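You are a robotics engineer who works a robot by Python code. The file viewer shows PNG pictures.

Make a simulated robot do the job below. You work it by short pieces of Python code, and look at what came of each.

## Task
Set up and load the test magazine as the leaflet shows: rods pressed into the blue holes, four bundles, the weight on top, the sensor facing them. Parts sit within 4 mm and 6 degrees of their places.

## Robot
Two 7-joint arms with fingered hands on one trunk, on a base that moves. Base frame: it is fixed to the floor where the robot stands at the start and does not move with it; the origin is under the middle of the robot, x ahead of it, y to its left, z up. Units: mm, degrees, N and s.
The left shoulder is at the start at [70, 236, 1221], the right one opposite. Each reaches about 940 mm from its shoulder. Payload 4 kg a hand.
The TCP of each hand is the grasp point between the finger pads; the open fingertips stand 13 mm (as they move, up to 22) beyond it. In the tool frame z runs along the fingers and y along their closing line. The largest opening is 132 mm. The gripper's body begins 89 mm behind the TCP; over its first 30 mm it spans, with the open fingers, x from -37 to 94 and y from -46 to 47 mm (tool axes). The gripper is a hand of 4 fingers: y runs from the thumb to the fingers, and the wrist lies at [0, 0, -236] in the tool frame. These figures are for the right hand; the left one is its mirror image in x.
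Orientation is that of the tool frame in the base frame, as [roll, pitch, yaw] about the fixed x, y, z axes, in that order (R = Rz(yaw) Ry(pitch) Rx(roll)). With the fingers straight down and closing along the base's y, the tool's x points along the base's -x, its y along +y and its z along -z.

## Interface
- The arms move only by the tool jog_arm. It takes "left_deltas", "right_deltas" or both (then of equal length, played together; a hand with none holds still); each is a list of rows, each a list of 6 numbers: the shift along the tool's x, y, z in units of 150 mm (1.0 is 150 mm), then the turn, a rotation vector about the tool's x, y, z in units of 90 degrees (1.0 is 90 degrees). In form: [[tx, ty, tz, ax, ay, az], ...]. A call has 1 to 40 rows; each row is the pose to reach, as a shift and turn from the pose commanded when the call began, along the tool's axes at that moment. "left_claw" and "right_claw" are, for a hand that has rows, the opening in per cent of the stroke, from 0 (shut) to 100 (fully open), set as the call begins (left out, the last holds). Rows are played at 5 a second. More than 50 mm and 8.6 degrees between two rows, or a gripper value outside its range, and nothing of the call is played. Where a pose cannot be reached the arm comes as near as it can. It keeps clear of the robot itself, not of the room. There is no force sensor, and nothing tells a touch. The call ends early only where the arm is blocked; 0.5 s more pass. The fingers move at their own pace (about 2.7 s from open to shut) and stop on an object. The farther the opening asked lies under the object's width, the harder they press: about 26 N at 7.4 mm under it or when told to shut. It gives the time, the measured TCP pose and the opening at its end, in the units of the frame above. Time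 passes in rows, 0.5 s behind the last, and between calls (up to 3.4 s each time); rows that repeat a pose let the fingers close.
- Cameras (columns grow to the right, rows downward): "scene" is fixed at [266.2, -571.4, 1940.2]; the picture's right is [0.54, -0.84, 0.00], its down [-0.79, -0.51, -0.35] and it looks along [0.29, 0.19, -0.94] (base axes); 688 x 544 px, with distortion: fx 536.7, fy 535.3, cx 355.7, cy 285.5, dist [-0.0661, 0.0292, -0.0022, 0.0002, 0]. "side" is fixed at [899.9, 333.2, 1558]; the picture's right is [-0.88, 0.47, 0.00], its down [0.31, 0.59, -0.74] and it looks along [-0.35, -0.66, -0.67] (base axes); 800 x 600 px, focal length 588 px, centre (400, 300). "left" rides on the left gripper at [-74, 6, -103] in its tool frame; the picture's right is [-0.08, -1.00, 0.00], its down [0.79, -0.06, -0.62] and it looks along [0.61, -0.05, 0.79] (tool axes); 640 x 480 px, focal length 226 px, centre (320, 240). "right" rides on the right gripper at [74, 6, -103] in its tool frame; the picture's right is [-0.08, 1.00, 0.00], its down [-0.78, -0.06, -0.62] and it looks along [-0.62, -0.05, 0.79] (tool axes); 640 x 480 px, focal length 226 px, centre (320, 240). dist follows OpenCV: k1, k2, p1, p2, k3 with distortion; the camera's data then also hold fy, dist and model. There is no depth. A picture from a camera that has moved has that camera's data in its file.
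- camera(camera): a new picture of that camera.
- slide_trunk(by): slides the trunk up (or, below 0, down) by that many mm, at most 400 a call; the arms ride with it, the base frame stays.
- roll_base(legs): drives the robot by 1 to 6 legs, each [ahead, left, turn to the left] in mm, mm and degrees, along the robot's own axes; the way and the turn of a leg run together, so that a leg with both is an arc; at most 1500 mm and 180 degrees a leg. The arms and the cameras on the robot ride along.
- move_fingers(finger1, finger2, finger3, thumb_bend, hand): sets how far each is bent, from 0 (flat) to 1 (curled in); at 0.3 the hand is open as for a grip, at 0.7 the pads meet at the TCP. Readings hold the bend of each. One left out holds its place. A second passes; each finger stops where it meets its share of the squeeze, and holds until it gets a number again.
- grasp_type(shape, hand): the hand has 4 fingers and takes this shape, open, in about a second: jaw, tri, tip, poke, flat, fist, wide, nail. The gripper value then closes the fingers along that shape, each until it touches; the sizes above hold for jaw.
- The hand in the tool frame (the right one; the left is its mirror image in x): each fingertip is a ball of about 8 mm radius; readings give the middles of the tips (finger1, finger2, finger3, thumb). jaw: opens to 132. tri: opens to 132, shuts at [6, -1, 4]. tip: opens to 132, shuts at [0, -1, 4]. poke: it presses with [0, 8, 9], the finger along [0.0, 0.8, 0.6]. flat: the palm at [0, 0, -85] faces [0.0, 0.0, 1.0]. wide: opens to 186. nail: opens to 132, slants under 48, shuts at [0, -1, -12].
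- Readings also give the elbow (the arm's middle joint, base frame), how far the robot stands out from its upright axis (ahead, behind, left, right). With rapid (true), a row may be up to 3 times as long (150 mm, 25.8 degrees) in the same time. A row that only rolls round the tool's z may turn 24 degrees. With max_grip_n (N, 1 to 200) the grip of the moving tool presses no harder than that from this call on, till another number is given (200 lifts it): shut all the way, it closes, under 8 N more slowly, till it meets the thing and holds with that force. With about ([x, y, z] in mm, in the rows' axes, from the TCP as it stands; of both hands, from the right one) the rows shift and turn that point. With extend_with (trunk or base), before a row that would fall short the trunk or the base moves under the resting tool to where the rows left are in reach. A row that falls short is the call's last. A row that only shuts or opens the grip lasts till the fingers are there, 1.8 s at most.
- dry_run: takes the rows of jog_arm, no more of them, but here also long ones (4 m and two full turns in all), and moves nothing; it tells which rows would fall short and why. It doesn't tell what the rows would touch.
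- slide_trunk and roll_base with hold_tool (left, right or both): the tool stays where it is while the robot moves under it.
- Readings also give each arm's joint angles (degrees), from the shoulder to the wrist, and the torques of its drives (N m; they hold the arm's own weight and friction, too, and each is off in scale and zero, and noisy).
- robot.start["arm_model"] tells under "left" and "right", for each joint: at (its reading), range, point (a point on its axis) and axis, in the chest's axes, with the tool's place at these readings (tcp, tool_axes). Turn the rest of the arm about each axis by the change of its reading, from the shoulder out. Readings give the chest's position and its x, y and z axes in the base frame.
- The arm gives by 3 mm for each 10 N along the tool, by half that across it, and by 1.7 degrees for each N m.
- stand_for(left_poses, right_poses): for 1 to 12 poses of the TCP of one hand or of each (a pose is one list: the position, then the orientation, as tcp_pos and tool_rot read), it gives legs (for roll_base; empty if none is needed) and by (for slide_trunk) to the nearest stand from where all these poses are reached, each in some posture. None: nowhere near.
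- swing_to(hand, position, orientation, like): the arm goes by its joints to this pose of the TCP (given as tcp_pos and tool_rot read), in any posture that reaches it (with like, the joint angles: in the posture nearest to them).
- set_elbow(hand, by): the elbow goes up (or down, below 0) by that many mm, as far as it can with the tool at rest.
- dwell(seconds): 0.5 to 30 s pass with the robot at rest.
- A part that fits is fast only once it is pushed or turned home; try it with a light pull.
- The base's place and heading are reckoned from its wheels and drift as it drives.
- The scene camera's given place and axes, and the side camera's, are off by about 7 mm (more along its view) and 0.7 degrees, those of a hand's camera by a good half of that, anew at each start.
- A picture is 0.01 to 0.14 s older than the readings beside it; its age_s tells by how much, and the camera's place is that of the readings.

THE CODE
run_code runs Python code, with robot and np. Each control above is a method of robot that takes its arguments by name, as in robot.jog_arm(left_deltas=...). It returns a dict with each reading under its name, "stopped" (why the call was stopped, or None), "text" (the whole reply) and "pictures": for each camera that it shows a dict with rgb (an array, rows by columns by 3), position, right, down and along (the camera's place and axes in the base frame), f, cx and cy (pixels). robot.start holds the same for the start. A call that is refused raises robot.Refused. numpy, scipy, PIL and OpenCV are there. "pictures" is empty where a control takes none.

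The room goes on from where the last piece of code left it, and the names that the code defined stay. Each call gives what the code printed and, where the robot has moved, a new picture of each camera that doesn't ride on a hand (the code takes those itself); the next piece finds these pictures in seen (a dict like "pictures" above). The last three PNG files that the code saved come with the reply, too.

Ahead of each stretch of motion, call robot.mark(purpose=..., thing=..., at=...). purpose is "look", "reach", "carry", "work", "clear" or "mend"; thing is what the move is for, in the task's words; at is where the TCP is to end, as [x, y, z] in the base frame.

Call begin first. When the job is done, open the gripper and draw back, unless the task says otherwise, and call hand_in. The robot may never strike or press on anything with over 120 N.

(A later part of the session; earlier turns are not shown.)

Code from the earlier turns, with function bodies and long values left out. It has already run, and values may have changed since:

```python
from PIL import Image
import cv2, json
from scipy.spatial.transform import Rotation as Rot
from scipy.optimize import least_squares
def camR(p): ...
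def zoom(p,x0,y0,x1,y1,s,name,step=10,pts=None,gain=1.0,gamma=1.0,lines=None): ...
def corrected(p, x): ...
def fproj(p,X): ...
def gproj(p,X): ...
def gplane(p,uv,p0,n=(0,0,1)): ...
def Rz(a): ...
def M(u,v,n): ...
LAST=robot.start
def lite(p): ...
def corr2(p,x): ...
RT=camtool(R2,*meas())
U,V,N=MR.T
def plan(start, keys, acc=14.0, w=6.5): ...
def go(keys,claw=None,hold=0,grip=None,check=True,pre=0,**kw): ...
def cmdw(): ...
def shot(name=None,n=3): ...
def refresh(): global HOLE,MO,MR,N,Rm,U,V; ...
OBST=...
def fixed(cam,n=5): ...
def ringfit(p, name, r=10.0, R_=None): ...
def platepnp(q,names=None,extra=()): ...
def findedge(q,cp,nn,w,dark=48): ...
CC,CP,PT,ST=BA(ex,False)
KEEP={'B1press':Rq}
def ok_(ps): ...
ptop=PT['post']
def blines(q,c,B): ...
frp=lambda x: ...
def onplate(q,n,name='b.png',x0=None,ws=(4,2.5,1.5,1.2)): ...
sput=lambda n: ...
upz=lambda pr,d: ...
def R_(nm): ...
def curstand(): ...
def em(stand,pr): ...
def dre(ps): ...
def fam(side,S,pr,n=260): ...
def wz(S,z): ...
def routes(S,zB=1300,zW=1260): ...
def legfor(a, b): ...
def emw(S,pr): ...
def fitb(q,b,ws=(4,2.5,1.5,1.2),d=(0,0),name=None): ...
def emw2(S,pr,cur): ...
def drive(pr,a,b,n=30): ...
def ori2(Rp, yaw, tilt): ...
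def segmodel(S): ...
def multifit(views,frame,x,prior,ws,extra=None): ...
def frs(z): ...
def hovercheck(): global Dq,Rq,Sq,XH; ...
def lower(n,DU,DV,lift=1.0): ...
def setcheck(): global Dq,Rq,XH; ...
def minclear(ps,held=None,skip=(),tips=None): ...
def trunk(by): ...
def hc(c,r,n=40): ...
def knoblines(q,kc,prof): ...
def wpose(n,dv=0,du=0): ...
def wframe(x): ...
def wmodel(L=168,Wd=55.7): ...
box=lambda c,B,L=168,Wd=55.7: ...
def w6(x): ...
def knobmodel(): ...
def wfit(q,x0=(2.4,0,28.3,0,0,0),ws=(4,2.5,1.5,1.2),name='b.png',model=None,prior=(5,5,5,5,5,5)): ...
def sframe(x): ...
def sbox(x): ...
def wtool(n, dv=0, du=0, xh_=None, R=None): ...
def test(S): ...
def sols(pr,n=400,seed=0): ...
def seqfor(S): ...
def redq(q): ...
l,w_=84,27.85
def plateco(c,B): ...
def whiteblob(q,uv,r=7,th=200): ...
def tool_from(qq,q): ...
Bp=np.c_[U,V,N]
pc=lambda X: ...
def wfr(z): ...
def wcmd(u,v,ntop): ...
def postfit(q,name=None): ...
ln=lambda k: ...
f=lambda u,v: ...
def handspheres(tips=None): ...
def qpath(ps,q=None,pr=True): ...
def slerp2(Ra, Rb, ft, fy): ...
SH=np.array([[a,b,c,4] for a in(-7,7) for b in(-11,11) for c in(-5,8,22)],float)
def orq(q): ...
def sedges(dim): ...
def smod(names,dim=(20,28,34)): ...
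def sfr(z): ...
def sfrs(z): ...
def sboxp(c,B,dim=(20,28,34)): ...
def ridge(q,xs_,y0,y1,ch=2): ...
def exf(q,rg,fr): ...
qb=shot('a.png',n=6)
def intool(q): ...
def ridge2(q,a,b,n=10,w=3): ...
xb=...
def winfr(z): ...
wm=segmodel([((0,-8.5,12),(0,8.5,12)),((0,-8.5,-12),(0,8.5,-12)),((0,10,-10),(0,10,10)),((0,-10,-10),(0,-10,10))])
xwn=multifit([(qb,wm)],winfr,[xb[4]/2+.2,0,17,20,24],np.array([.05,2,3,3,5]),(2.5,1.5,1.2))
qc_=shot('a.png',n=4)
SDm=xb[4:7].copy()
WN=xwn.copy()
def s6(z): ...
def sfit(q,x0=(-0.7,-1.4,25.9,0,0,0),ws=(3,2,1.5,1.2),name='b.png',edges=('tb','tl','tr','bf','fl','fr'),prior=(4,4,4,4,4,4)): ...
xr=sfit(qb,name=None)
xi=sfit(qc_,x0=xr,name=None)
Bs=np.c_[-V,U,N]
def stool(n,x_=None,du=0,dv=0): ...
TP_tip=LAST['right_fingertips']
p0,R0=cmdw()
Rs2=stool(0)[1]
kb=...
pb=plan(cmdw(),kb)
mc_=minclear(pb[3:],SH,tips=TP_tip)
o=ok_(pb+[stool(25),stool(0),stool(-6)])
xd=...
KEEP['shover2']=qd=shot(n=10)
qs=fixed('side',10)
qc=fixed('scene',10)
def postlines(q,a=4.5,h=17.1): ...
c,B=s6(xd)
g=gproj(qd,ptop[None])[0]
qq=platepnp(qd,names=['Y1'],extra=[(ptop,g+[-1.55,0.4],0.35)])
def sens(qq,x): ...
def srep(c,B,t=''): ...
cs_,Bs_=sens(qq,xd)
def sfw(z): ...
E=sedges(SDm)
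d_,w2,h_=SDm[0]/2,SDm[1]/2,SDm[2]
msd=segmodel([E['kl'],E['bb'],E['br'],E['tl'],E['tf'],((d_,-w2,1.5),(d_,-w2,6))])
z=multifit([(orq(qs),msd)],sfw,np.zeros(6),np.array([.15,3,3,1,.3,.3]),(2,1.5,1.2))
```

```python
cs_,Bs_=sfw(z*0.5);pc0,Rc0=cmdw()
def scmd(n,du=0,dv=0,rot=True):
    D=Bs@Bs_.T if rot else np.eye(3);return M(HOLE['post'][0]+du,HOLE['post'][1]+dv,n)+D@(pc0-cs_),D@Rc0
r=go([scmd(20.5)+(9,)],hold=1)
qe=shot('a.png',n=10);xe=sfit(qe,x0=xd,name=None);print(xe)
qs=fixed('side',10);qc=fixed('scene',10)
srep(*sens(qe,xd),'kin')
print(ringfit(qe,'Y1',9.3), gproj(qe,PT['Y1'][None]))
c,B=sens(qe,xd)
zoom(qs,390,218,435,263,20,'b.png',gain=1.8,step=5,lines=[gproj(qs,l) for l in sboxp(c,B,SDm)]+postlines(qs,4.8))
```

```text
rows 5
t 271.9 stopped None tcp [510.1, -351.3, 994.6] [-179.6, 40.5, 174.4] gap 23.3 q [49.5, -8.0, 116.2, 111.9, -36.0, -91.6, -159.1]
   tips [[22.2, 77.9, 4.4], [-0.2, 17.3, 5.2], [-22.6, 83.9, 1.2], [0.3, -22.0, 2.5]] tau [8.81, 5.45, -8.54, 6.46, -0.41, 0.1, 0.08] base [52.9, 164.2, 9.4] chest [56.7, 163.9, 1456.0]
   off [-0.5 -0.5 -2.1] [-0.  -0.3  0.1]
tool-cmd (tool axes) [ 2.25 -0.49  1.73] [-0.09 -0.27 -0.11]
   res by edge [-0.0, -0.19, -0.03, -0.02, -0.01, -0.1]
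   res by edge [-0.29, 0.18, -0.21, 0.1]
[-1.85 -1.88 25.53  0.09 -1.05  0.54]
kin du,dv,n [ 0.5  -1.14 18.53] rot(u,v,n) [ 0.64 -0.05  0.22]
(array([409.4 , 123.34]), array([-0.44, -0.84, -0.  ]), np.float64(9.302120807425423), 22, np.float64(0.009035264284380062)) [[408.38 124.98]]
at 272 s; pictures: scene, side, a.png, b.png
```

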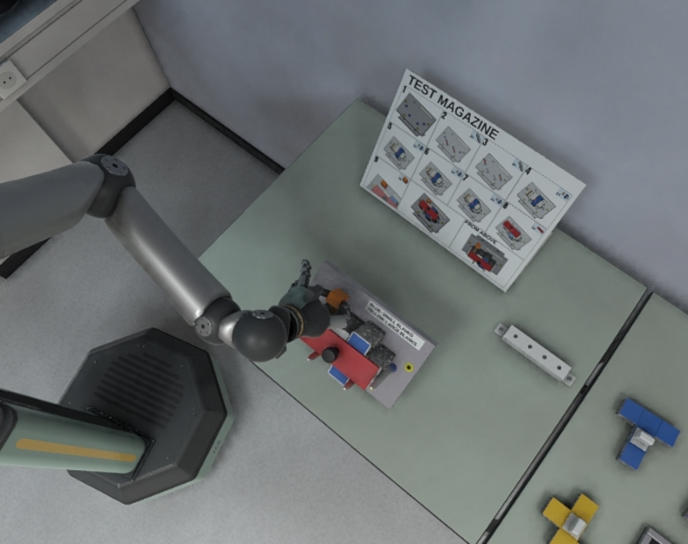

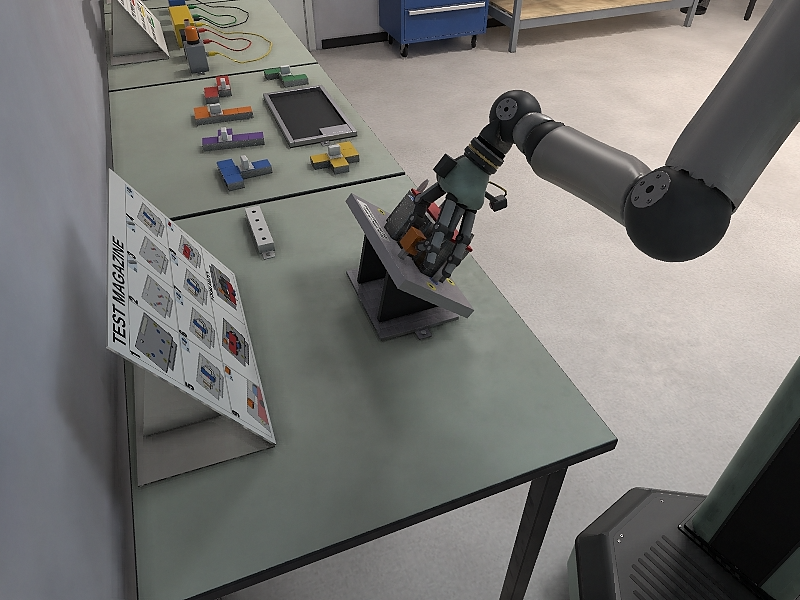

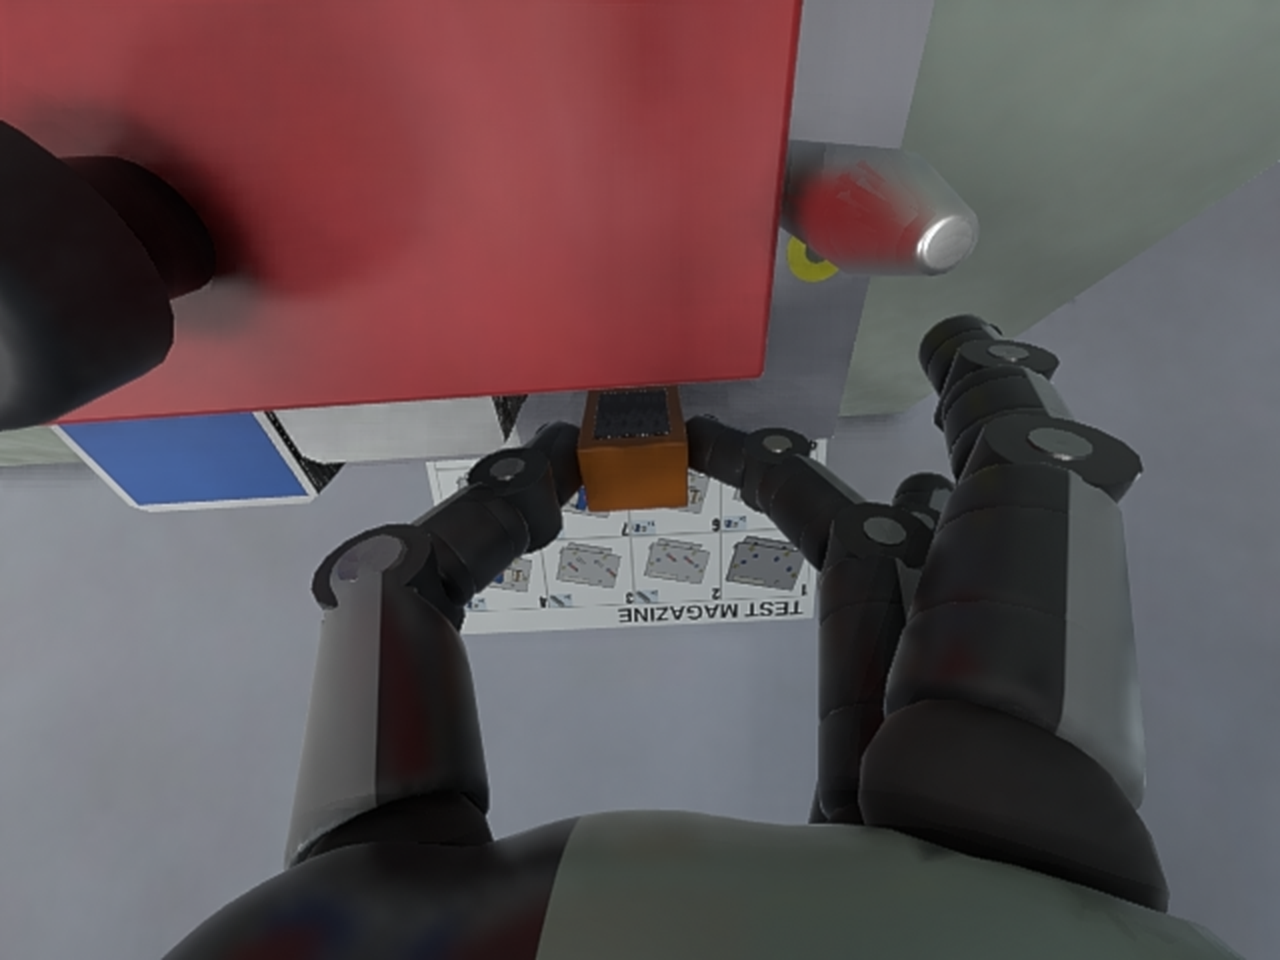

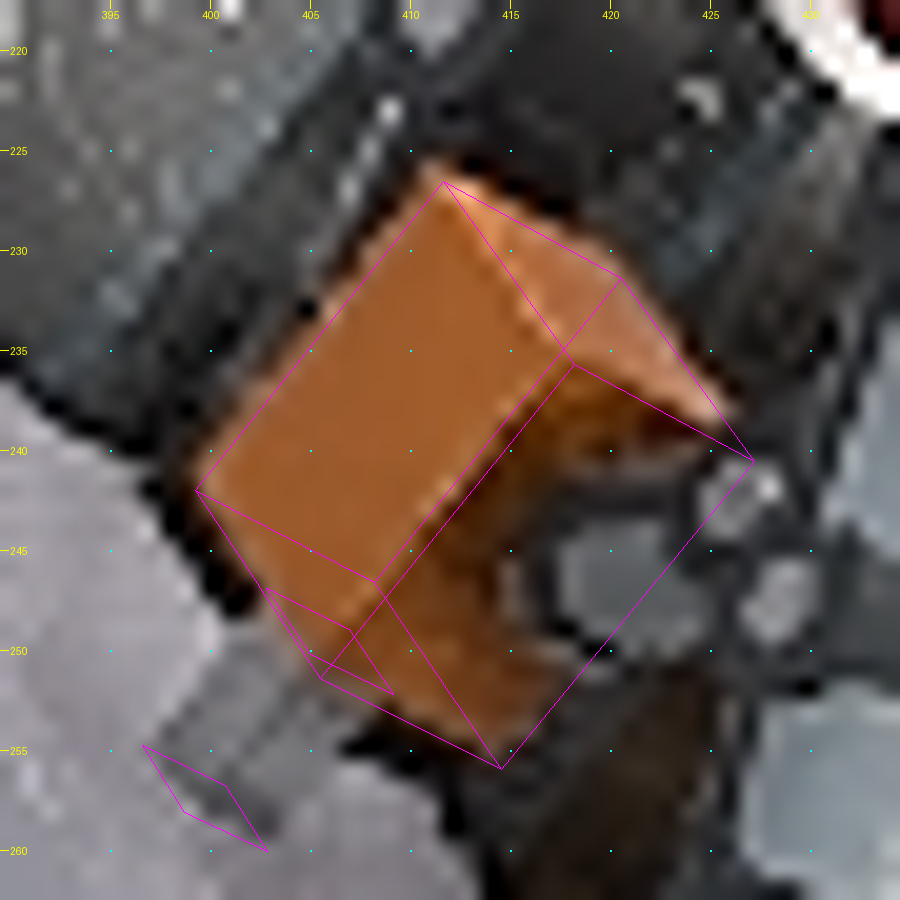

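```python
qdp=qq
# weight's pose from the last hover picture (top edge and left end)
def wfp(z): return M(z[0],z[1],z[2]),Bp@Rz(z[3])
mwe=segmodel([((-80,w_,0),(-5,w_,0)),((-l,-w_+8,0),(-l,-10,0)),((-l,14,0),(-l,w_-2,0))])
zw=multifit([(redq(qdp),mwe)],wfp,[-0.9,-9.4,76.4,0.3],np.array([3,3,.05,1]),(4,2.5,1.5));print('weight',zw)
def lfeat(qa_,qb_):
    # leaflet patches followed from one picture to the other
    out=[];g0=qa_['f32'].mean(2).astype(np.float32);g1=qb_['f32'].mean(2).astype(np.float32)
    l0=np.array([826,-197,827.]);nn=np.cross(np.array([979,-215,1085.])-l0,U);nn/=np.linalg.norm(nn)
    for uv in [(325,298),(350,297),(375,296),(392,294),(296,273),(338,273),(380,272),(280,291)]:
        X=gplane(qa_,[uv],l0,nn)[0];p=gproj(qb_,X[None])[0];T=cv2.getRectSubPix(g0,(21,15),(float(uv[0]),float(uv[1])))
        S_=cv2.getRectSubPix(g1,(33,27),(float(p[0]),float(p[1])));T=cv2.resize(T,None,fx=5,fy=5,interpolation=cv2.INTER_CUBIC);S_=cv2.resize(S_,None,fx=5,fy=5,interpolation=cv2.INTER_CUBIC)
        m=cv2.matchTemplate(S_,T,cv2.TM_CCOEFF_NORMED);j,i=np.unravel_index(m.argmax(),m.shape);d=np.array([i,j])/5-6
        if m.max()>.8: out.append((X,p+d,0.4))
    return out
def campose(q,extra=()):
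    lq=lite(q);f=ringfit(q,'Y1',9.3);obs=list(extra)+([(PT['Y1'],f[0],0.15)] if f is not None and f[3]>=15 else [])
    X=np.array([o[0] for o in obs]);uv=np.array([o[1] for o in obs],float);sg=np.array([o[2] for o in obs])[:,None]
    c,B=wfp(zw);P_,T_,I_=mwe;PW=c+P_@B.T;x=np.zeros(6);sc=np.array([1,1,1,.001,.001,.001]);rq=redq(q)
    for w in (7,4,2,1.5):
        cam=corr2(lq,x*sc);cp=fproj(cam,PW);t=fproj(cam,c+(P_+T_*.5)@B.T)-cp;t/=np.linalg.norm(t,axis=1)[:,None];nn=np.c_[t[:,1],-t[:,0]]
        e,ok,g,lum=findedge(rq,cp,nn,w,dark=30);ok&=(cp[:,0]>3)&(cp[:,1]>3)&(cp[:,0]<636)
        fun=lambda x:np.r_[((fproj(corr2(lq,x*sc),X)-uv)/sg).ravel(),((fproj(corr2(lq,x*sc),PW[ok])-e[ok])*nn[ok]).sum(1)/.8,x[:3]/1.2,x[3:]/3.]
        s=least_squares(fun,x,loss='soft_l1');x=s.x
    q2=corrected(q,x*sc);print('campose',x.round(2),'pts rms',np.sqrt(((fproj(q2,X)-uv)**2).mean()).round(2),len(obs),'edge rms',np.sqrt((((fproj(q2,PW[ok])-e[ok])*nn[ok]).sum(1)**2).mean()).round(2),ok.sum())
    ct=corr2(RT,CC['right']);Rt=camR(q2).T@np.array([ct['right'],ct['down'],ct['along']]);q2['tool']=(q2['position']-Rt@ct['position'],Rt)
    return q2
qep=campose(qe,lfeat(qdp,qe));srep(*sens(qep,xd),'hand, old in-hand pose')
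xe=sfit(qe,x0=xd,edges=('tb','tl','tr','fl','fr'),prior=(1,1,.3,1,1,1),name='a.png');print(xe);srep(*sens(qep,xe),'hand, new in-hand pose')
cs_,Bs_=sens(qep,xd)
z=multifit([(orq(qs),msd)],sfw,np.zeros(6),np.array([.15,3,3,1,.3,.3]),(2,1.5,1.2));print(z);srep(*sfw(z),'side')
zoom(qs,390,218,435,263,20,'b.png',gain=1.8,step=5,lines=[gproj(qs,l_) for l_ in sboxp(*sfw(z),SDm)]+postlines(qs,4.8))
```

```text
res by edge [-0.01, 0.21, -0.13]
weight [-0.44 -9.66 76.4   0.03]
campose [-0.47  0.76  0.62  1.35 -0.56  1.15] pts rms 0.11 9 edge rms 0.64 60
hand, old in-hand pose du,dv,n [ 1.07 -0.37 18.41] rot(u,v,n) [ 0.56 -0.03  0.14]
   res by edge [0.03, -0.22, 0.02, -0.01, -0.05]
   res by edge [-0.14, 0.02, -0.21, 0.11]
[-1.72 -1.88 25.63  0.08 -0.58  0.59]
hand, new in-hand pose du,dv,n [ 1.1  -0.19 18.44] rot(u,v,n) [ 1.01  0.05 -0.08]
   res by edge [-0.0, -0.1, 0.29, -0.09, 0.1, 0.11]
[-0.02  0.06  0.92 -0.75 -0.42  0.06]
side du,dv,n [ 1.05 -0.31 19.33] rot(u,v,n) [-0.19 -0.45  0.2 ]
at 272 s; pictures: a.png, b.png
```

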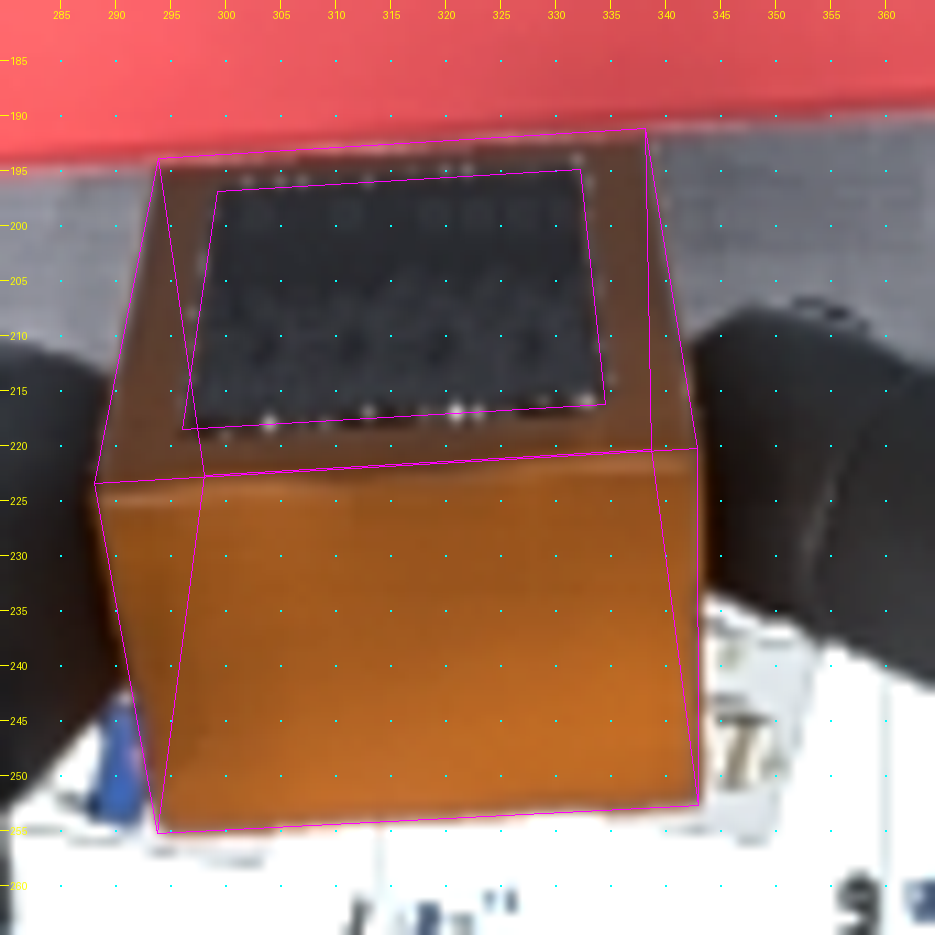

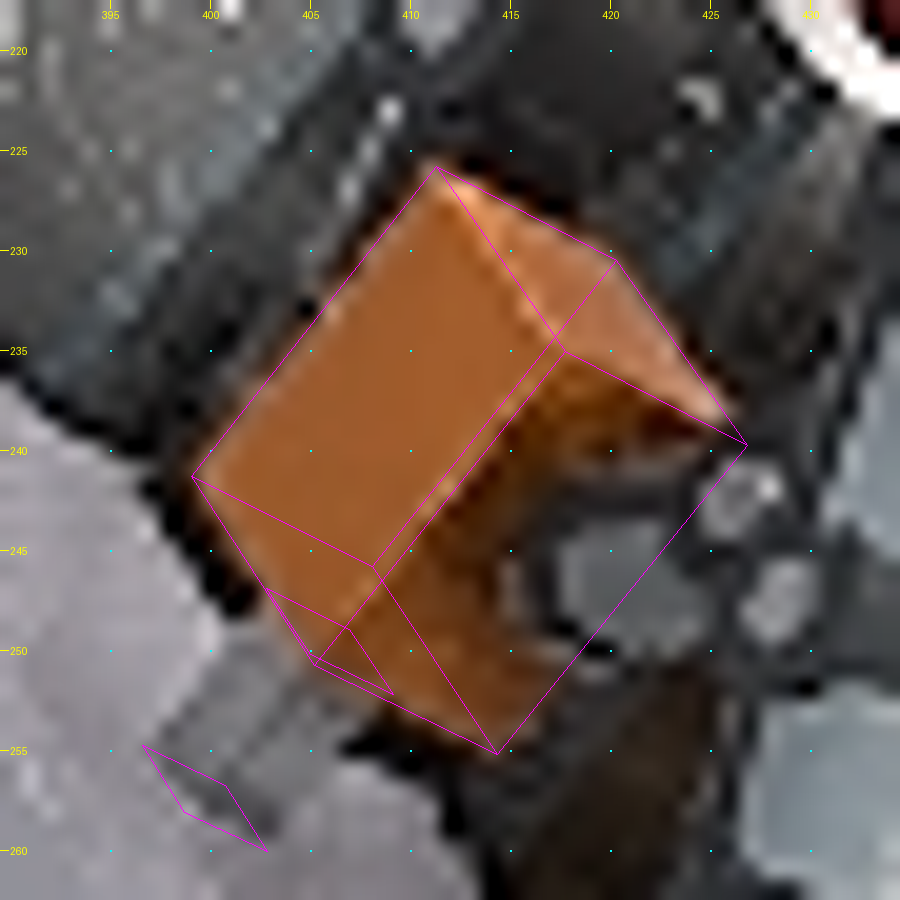

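```python
cs_,Bs_=sfw(z*0.5);pc0,Rc0=cmdw()
tau0=np.array(LAST['right_joint torques'])
r=go([scmd(18.9,-0.1,0.05)+(1.5,),scmd(13,-0.2,0.1)+(2.5,)],hold=0)
qf=shot('a.png',n=8);qs=fixed('side',8)
qfp=campose(qf,lfeat(qdp,qf))
xf=sfit(qf,x0=xe,edges=('tb','tl','tr'),prior=(1,1,.3,1,1,1),name=None);print(xf);srep(*sens(qfp,xf),'hand')
c,B=sens(qfp,xf)
zoom(qs,390,218,435,263,20,'b.png',gain=1.8,step=5,lines=[gproj(qs,l_) for l_ in sboxp(c,B,SDm)]+postlines(qs,4.8))
```

```text
rows 4
t 273.0 stopped None tcp [514.6, -350.3, 991.1] [179.8, 40.0, 174.0] gap 23.3 q [48.3, -8.0, 115.3, 110.7, -38.8, -91.0, -155.0]
   tips [[22.2, 77.9, 4.4], [-0.2, 17.3, 5.2], [-22.6, 83.9, 1.2], [0.3, -22.0, 2.5]] tau [8.67, 5.08, -8.8, 6.12, -0.37, 0.3, 0.02] base [52.9, 164.2, 9.4] chest [56.4, 164.2, 1455.9]
   off [-0.2 -0.2 -1.5] [0.2 0.  0.1]
tool-cmd (tool axes) [ 1.8  -1.01  1.69] [-0.14  0.05  0.09]
campose [ 0.23  0.78  0.49 -0.06  0.41  0.8 ] pts rms 0.09 9 edge rms 0.61 59
   res by edge [0.09, -0.54, 0.08]
   res by edge [-1.05, -0.02, -0.02, 0.01]
[-3.01 -2.15 25.82  0.62 -2.86  0.84]
hand du,dv,n [-0.21  2.02 12.64] rot(u,v,n) [ 2.87 -0.18 -0.66]
at 273 s; pictures: scene, side, a.png, b.png
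```

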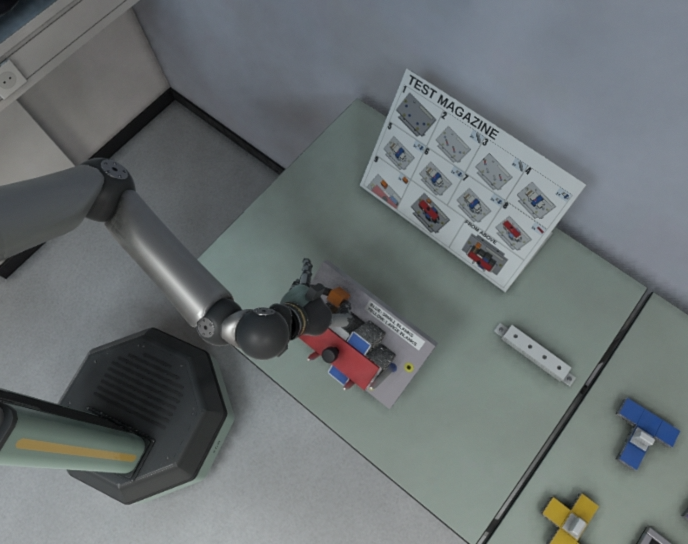

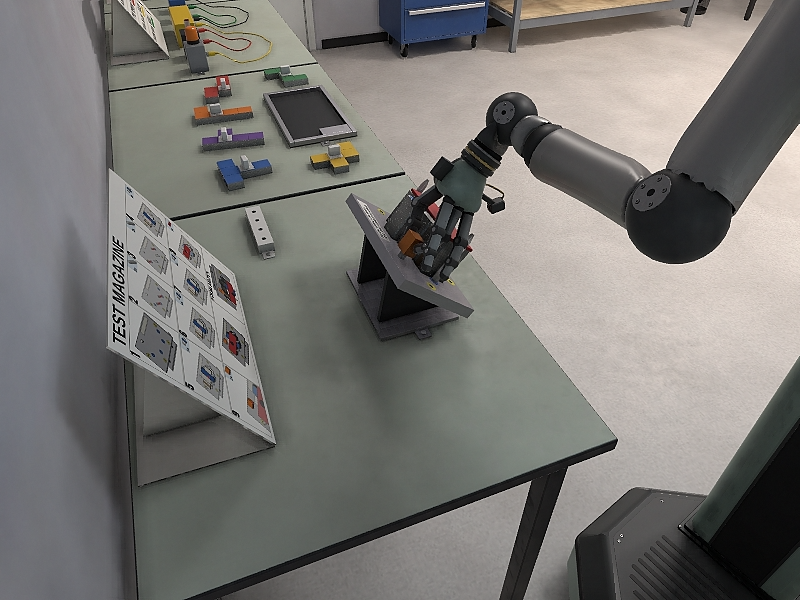

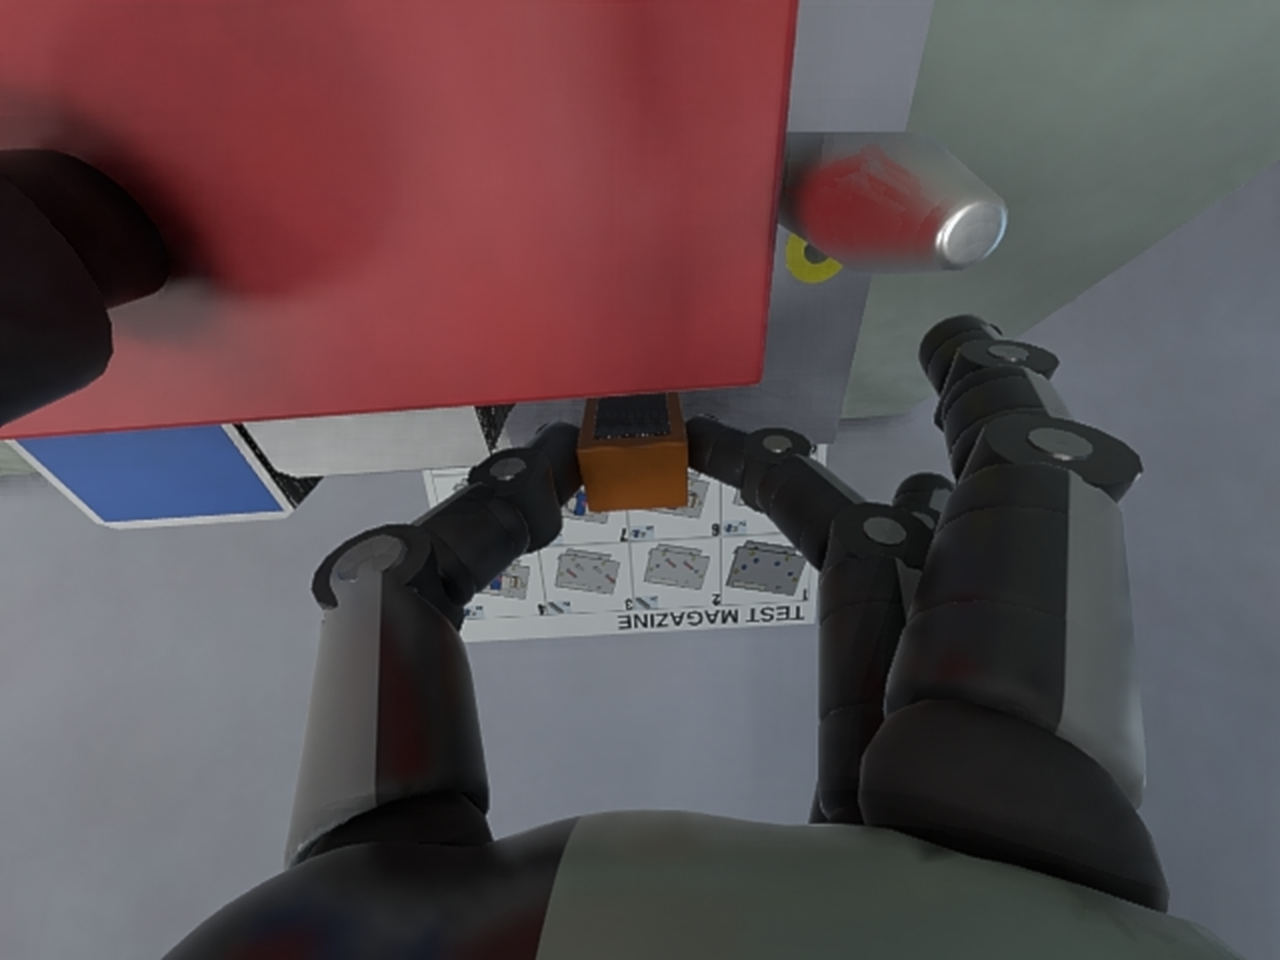

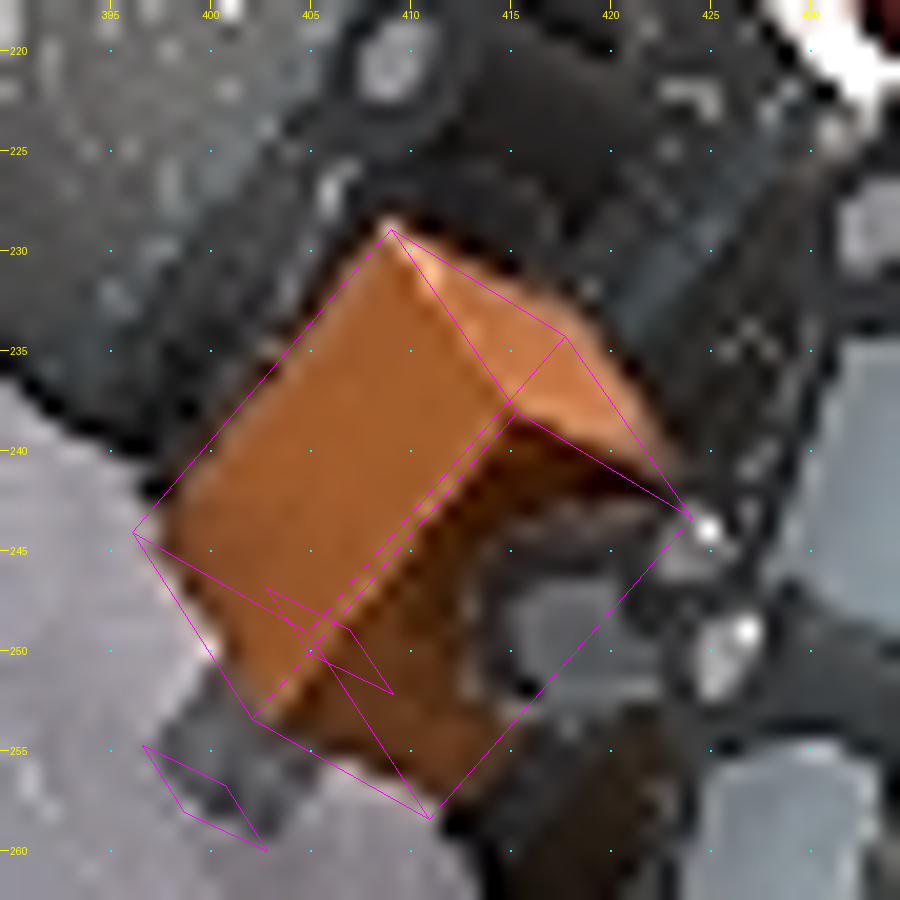

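```python
srep(*sens(qfp,xd),'hand (unchanged grip)')
robot.mark(purpose='work',thing='sensor',at=[float(x) for x in stool(0)[0].round(1)])
r=go([scmd(1.5,-0.2,-0.2)+(4,),scmd(-4.5,-0.2,-0.2)+(2.5,)],hold=1)
qg=shot('a.png',n=8);qs=fixed('side',8)
qgp=campose(qg,lfeat(qdp,qg));srep(*sens(qgp,xd),'hand (unchanged grip)')
cs2,Bs2=M(*HOLE['post'],0),Bs
def sfw2(z): return cs2+Bp@np.array(z[:3]),Bp@Rot.from_rotvec(np.radians(z[3:6])).as_matrix()@Bp.T@Bs2
z2=multifit([(orq(qs),msd)],sfw2,np.zeros(6),np.array([.3,3,3,1,.3,.3]),(3,2,1.5,1.2));print(z2)
zoom(qs,383,226,428,271,20,'b.png',gain=1.8,step=5,lines=[gproj(qs,l_) for l_ in sboxp(cs2,Bs2,SDm)])
im=Image.new('RGB',(1700,800));im.paste(zoom(qf,270,185,355,265,10,None,gain=2,step=5),(0,0));im.paste(zoom(qg,270,185,355,265,10,None,gain=2,step=5),(850,0));im.save('c.png')
```

```text
hand (unchanged grip) du,dv,n [-0.51  0.55 12.8 ] rot(u,v,n) [ 0.14  0.28 -0.18]
rows 7
t 274.7 stopped None tcp [522.4, -353.2, 979.1] [179.8, 40.2, 174.0] gap 23.7 q [45.6, -8.5, 113.0, 107.9, -38.2, -88.2, -152.8]
   tips [[22.2, 77.9, 4.4], [-0.2, 17.3, 5.2], [-22.6, 83.9, 1.2], [0.3, -22.0, 2.5]] tau [8.36, 4.12, -8.59, 3.22, -0.34, 0.47, 0.03] base [52.9, 164.2, 9.4] chest [56.7, 166.3, 1457.4]
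   off [-3.4 -1.9  0.1] [ 0.1 -0.2  0.1]
tool-cmd (tool axes) [ 1.64 -1.63 -3.39] [-0.02 -0.08 -0.01]
campose [ 0.23 -0.24  0.62  2.19 -0.96  0.27] pts rms 0.18 7 edge rms 0.8 59
hand (unchanged grip) du,dv,n [ 0.32 -0.55 -0.52] rot(u,v,n) [ 0.13  0.09 -0.11]
   res by edge [0.04, 0.0, 0.04, -0.01, 0.0, -0.32]
[ 0.01  0.12  0.64  0.2  -0.03 -0.07]
at 275 s; pictures: scene, side, a.png, b.png, c.png
```

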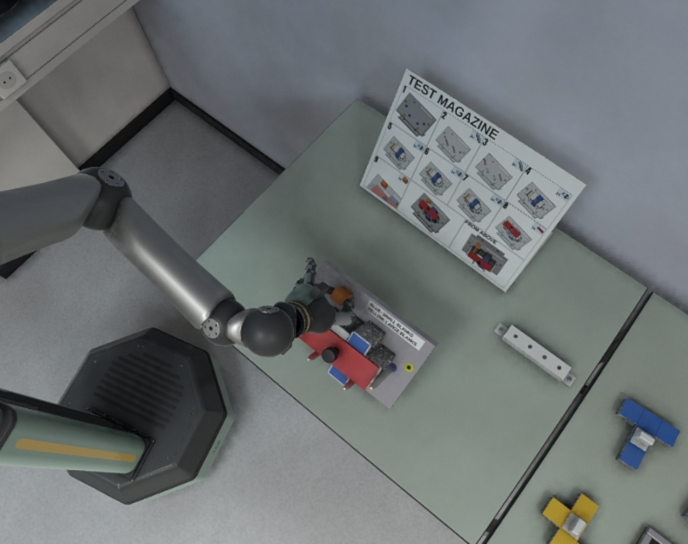

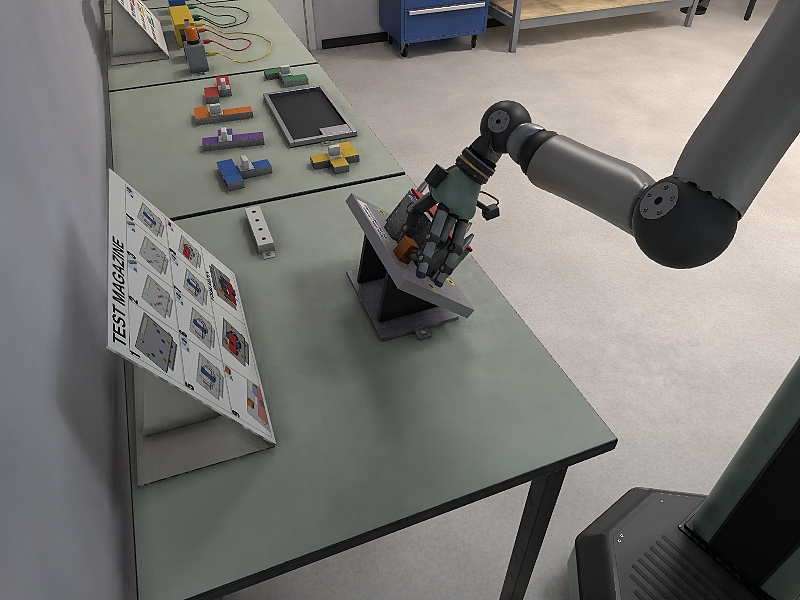

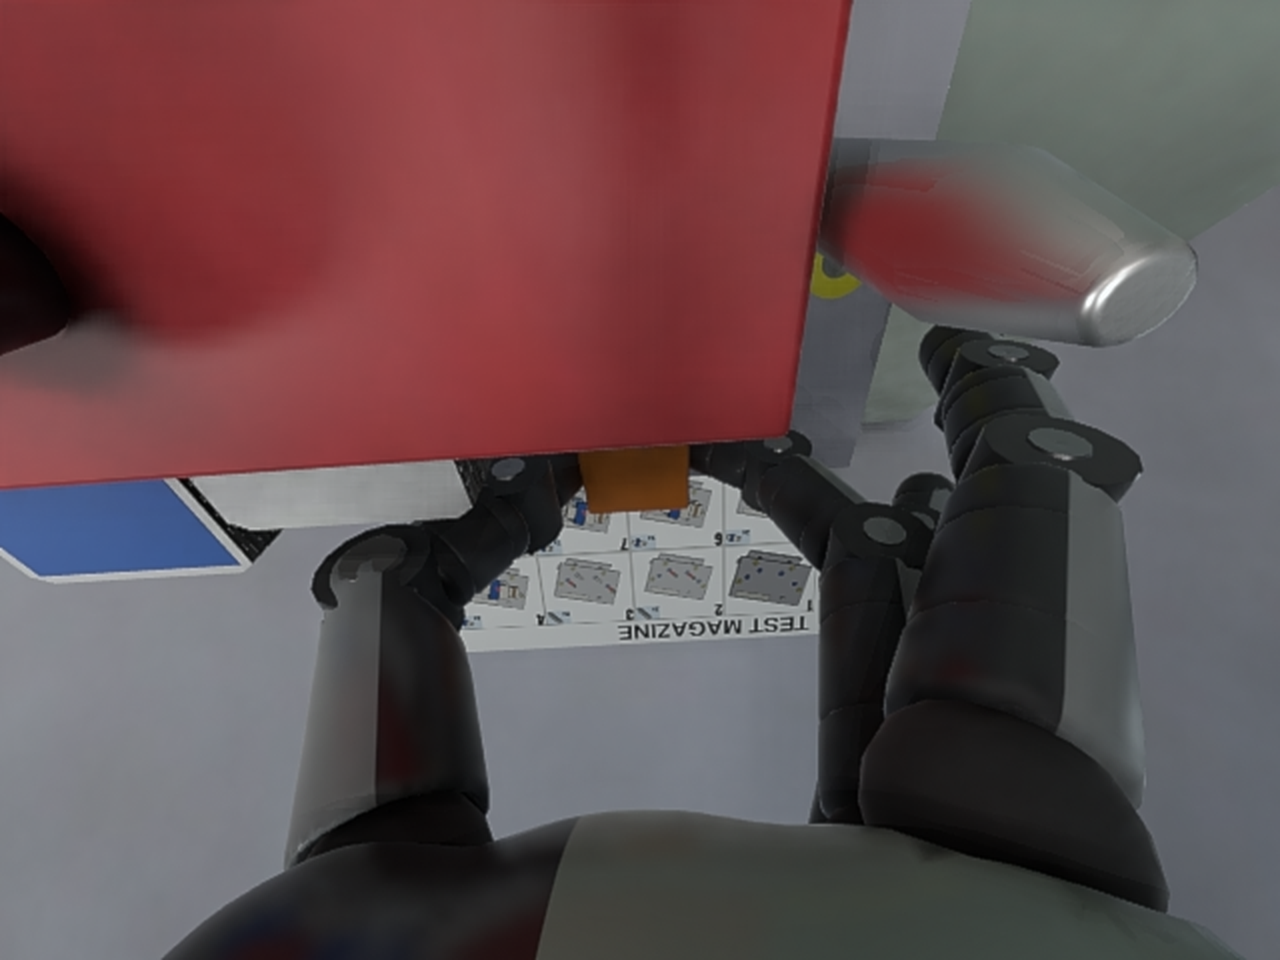

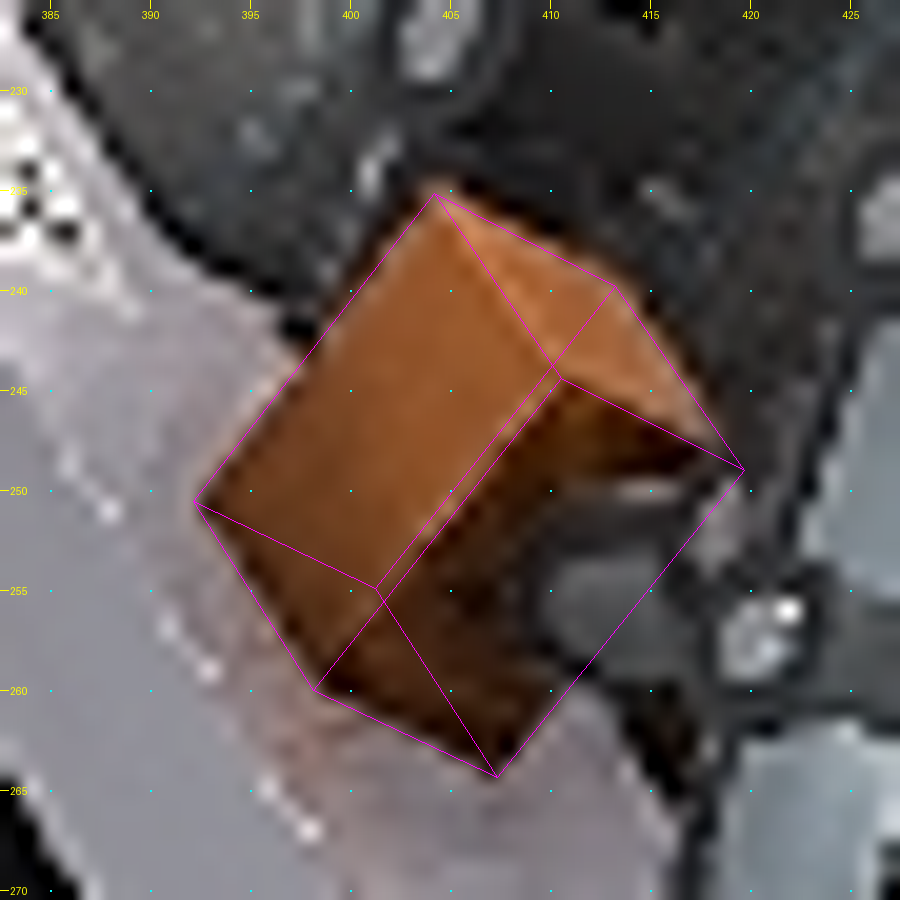

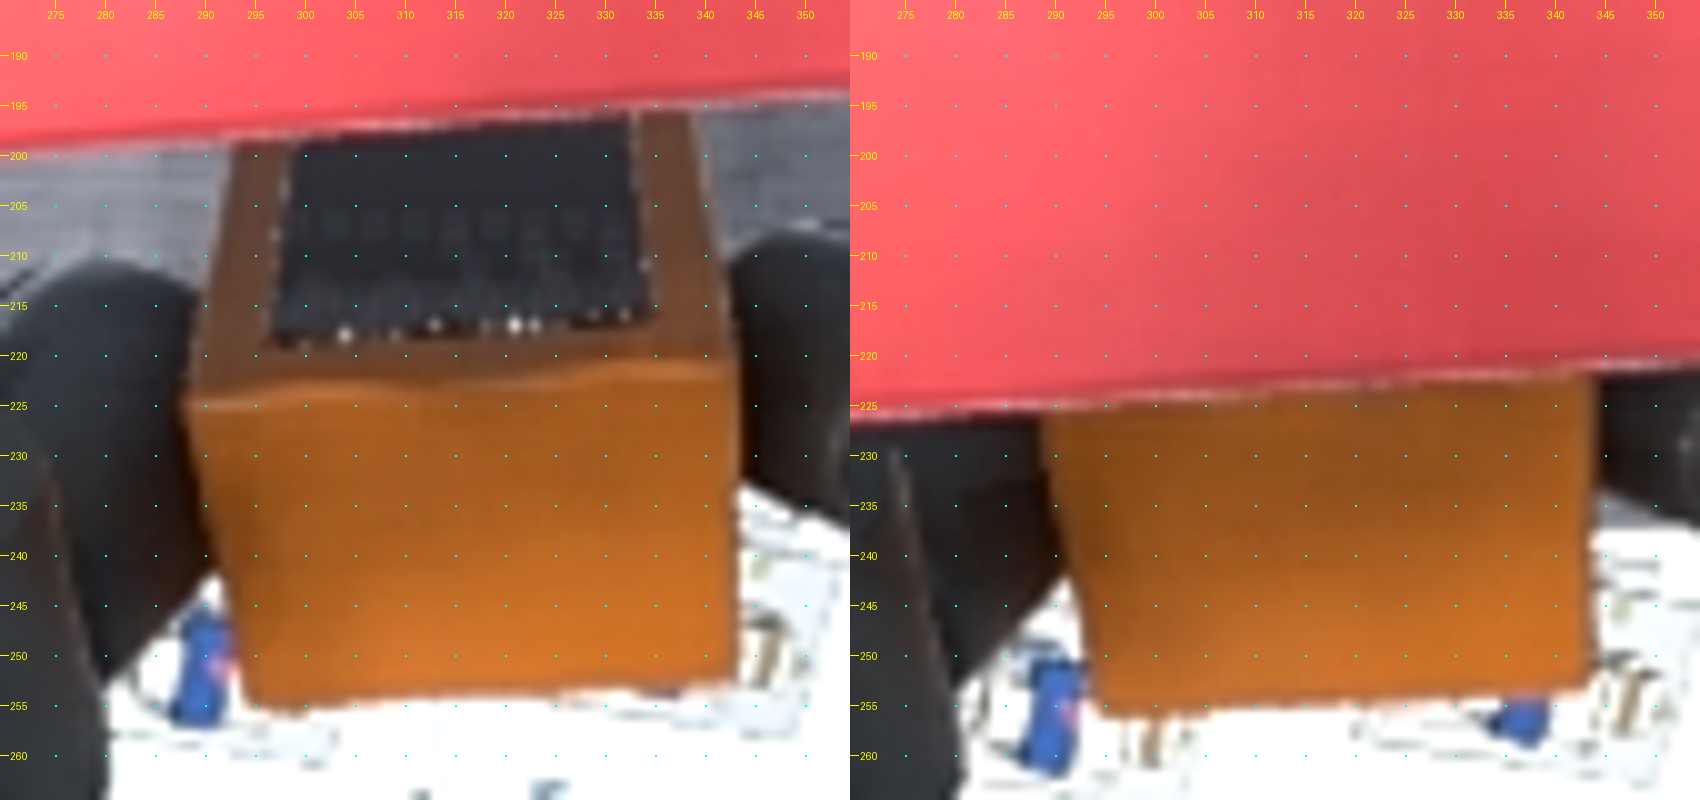

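```python
qs_press=qs
r=go([scmd(2.2,-0.2,-0.2)+(3,)],hold=0)
qh=shot('a.png',n=8);qs=fixed('side',8)
qhp=campose(qh,lfeat(qdp,qh));srep(*sens(qhp,xd),'hand (unchanged grip)')
z3=multifit([(orq(qs),msd)],sfw2,np.zeros(6),np.array([.3,3,3,1,.3,.3]),(3,2,1.5,1.2));print(z3)
zoom(qs,383,226,428,271,20,'b.png',gain=1.8,step=5,lines=[gproj(qs,l_) for l_ in sboxp(cs2,Bs2,SDm)])
```

```text
rows 3
t 275.8 stopped None tcp [521.3, -351.9, 982.0] [179.8, 40.2, 174.0] gap 23.2 q [46.6, -8.3, 113.8, 108.7, -38.6, -89.1, -153.5]
   tips [[22.2, 77.9, 4.4], [-0.2, 17.3, 5.2], [-22.6, 83.9, 1.2], [0.3, -22.0, 2.5]] tau [8.67, 5.89, -9.59, 6.01, -0.39, 0.32, 0.06] base [53.0, 164.2, 9.4] chest [56.3, 165.1, 1456.7]
   off [-0.2 -1.  -2.1] [ 0.1 -0.2  0.1]
tool-cmd (tool axes) [ 1.49 -1.62  2.19] [-0.11 -0.06  0.04]
campose [0.04 1.27 0.5  0.99 0.93 1.29] pts rms 0.12 9 edge rms 0.7 58
hand (unchanged grip) du,dv,n [0.24 0.86 1.71] rot(u,v,n) [ 0.19  0.29 -0.14]
   res by edge [-0.01, 0.01, -0.1, 0.08, -0.01, -0.73]
[ 0.04  0.74  3.04 -0.69  0.21 -0.03]
at 276 s; pictures: scene, side, a.png, b.png
```

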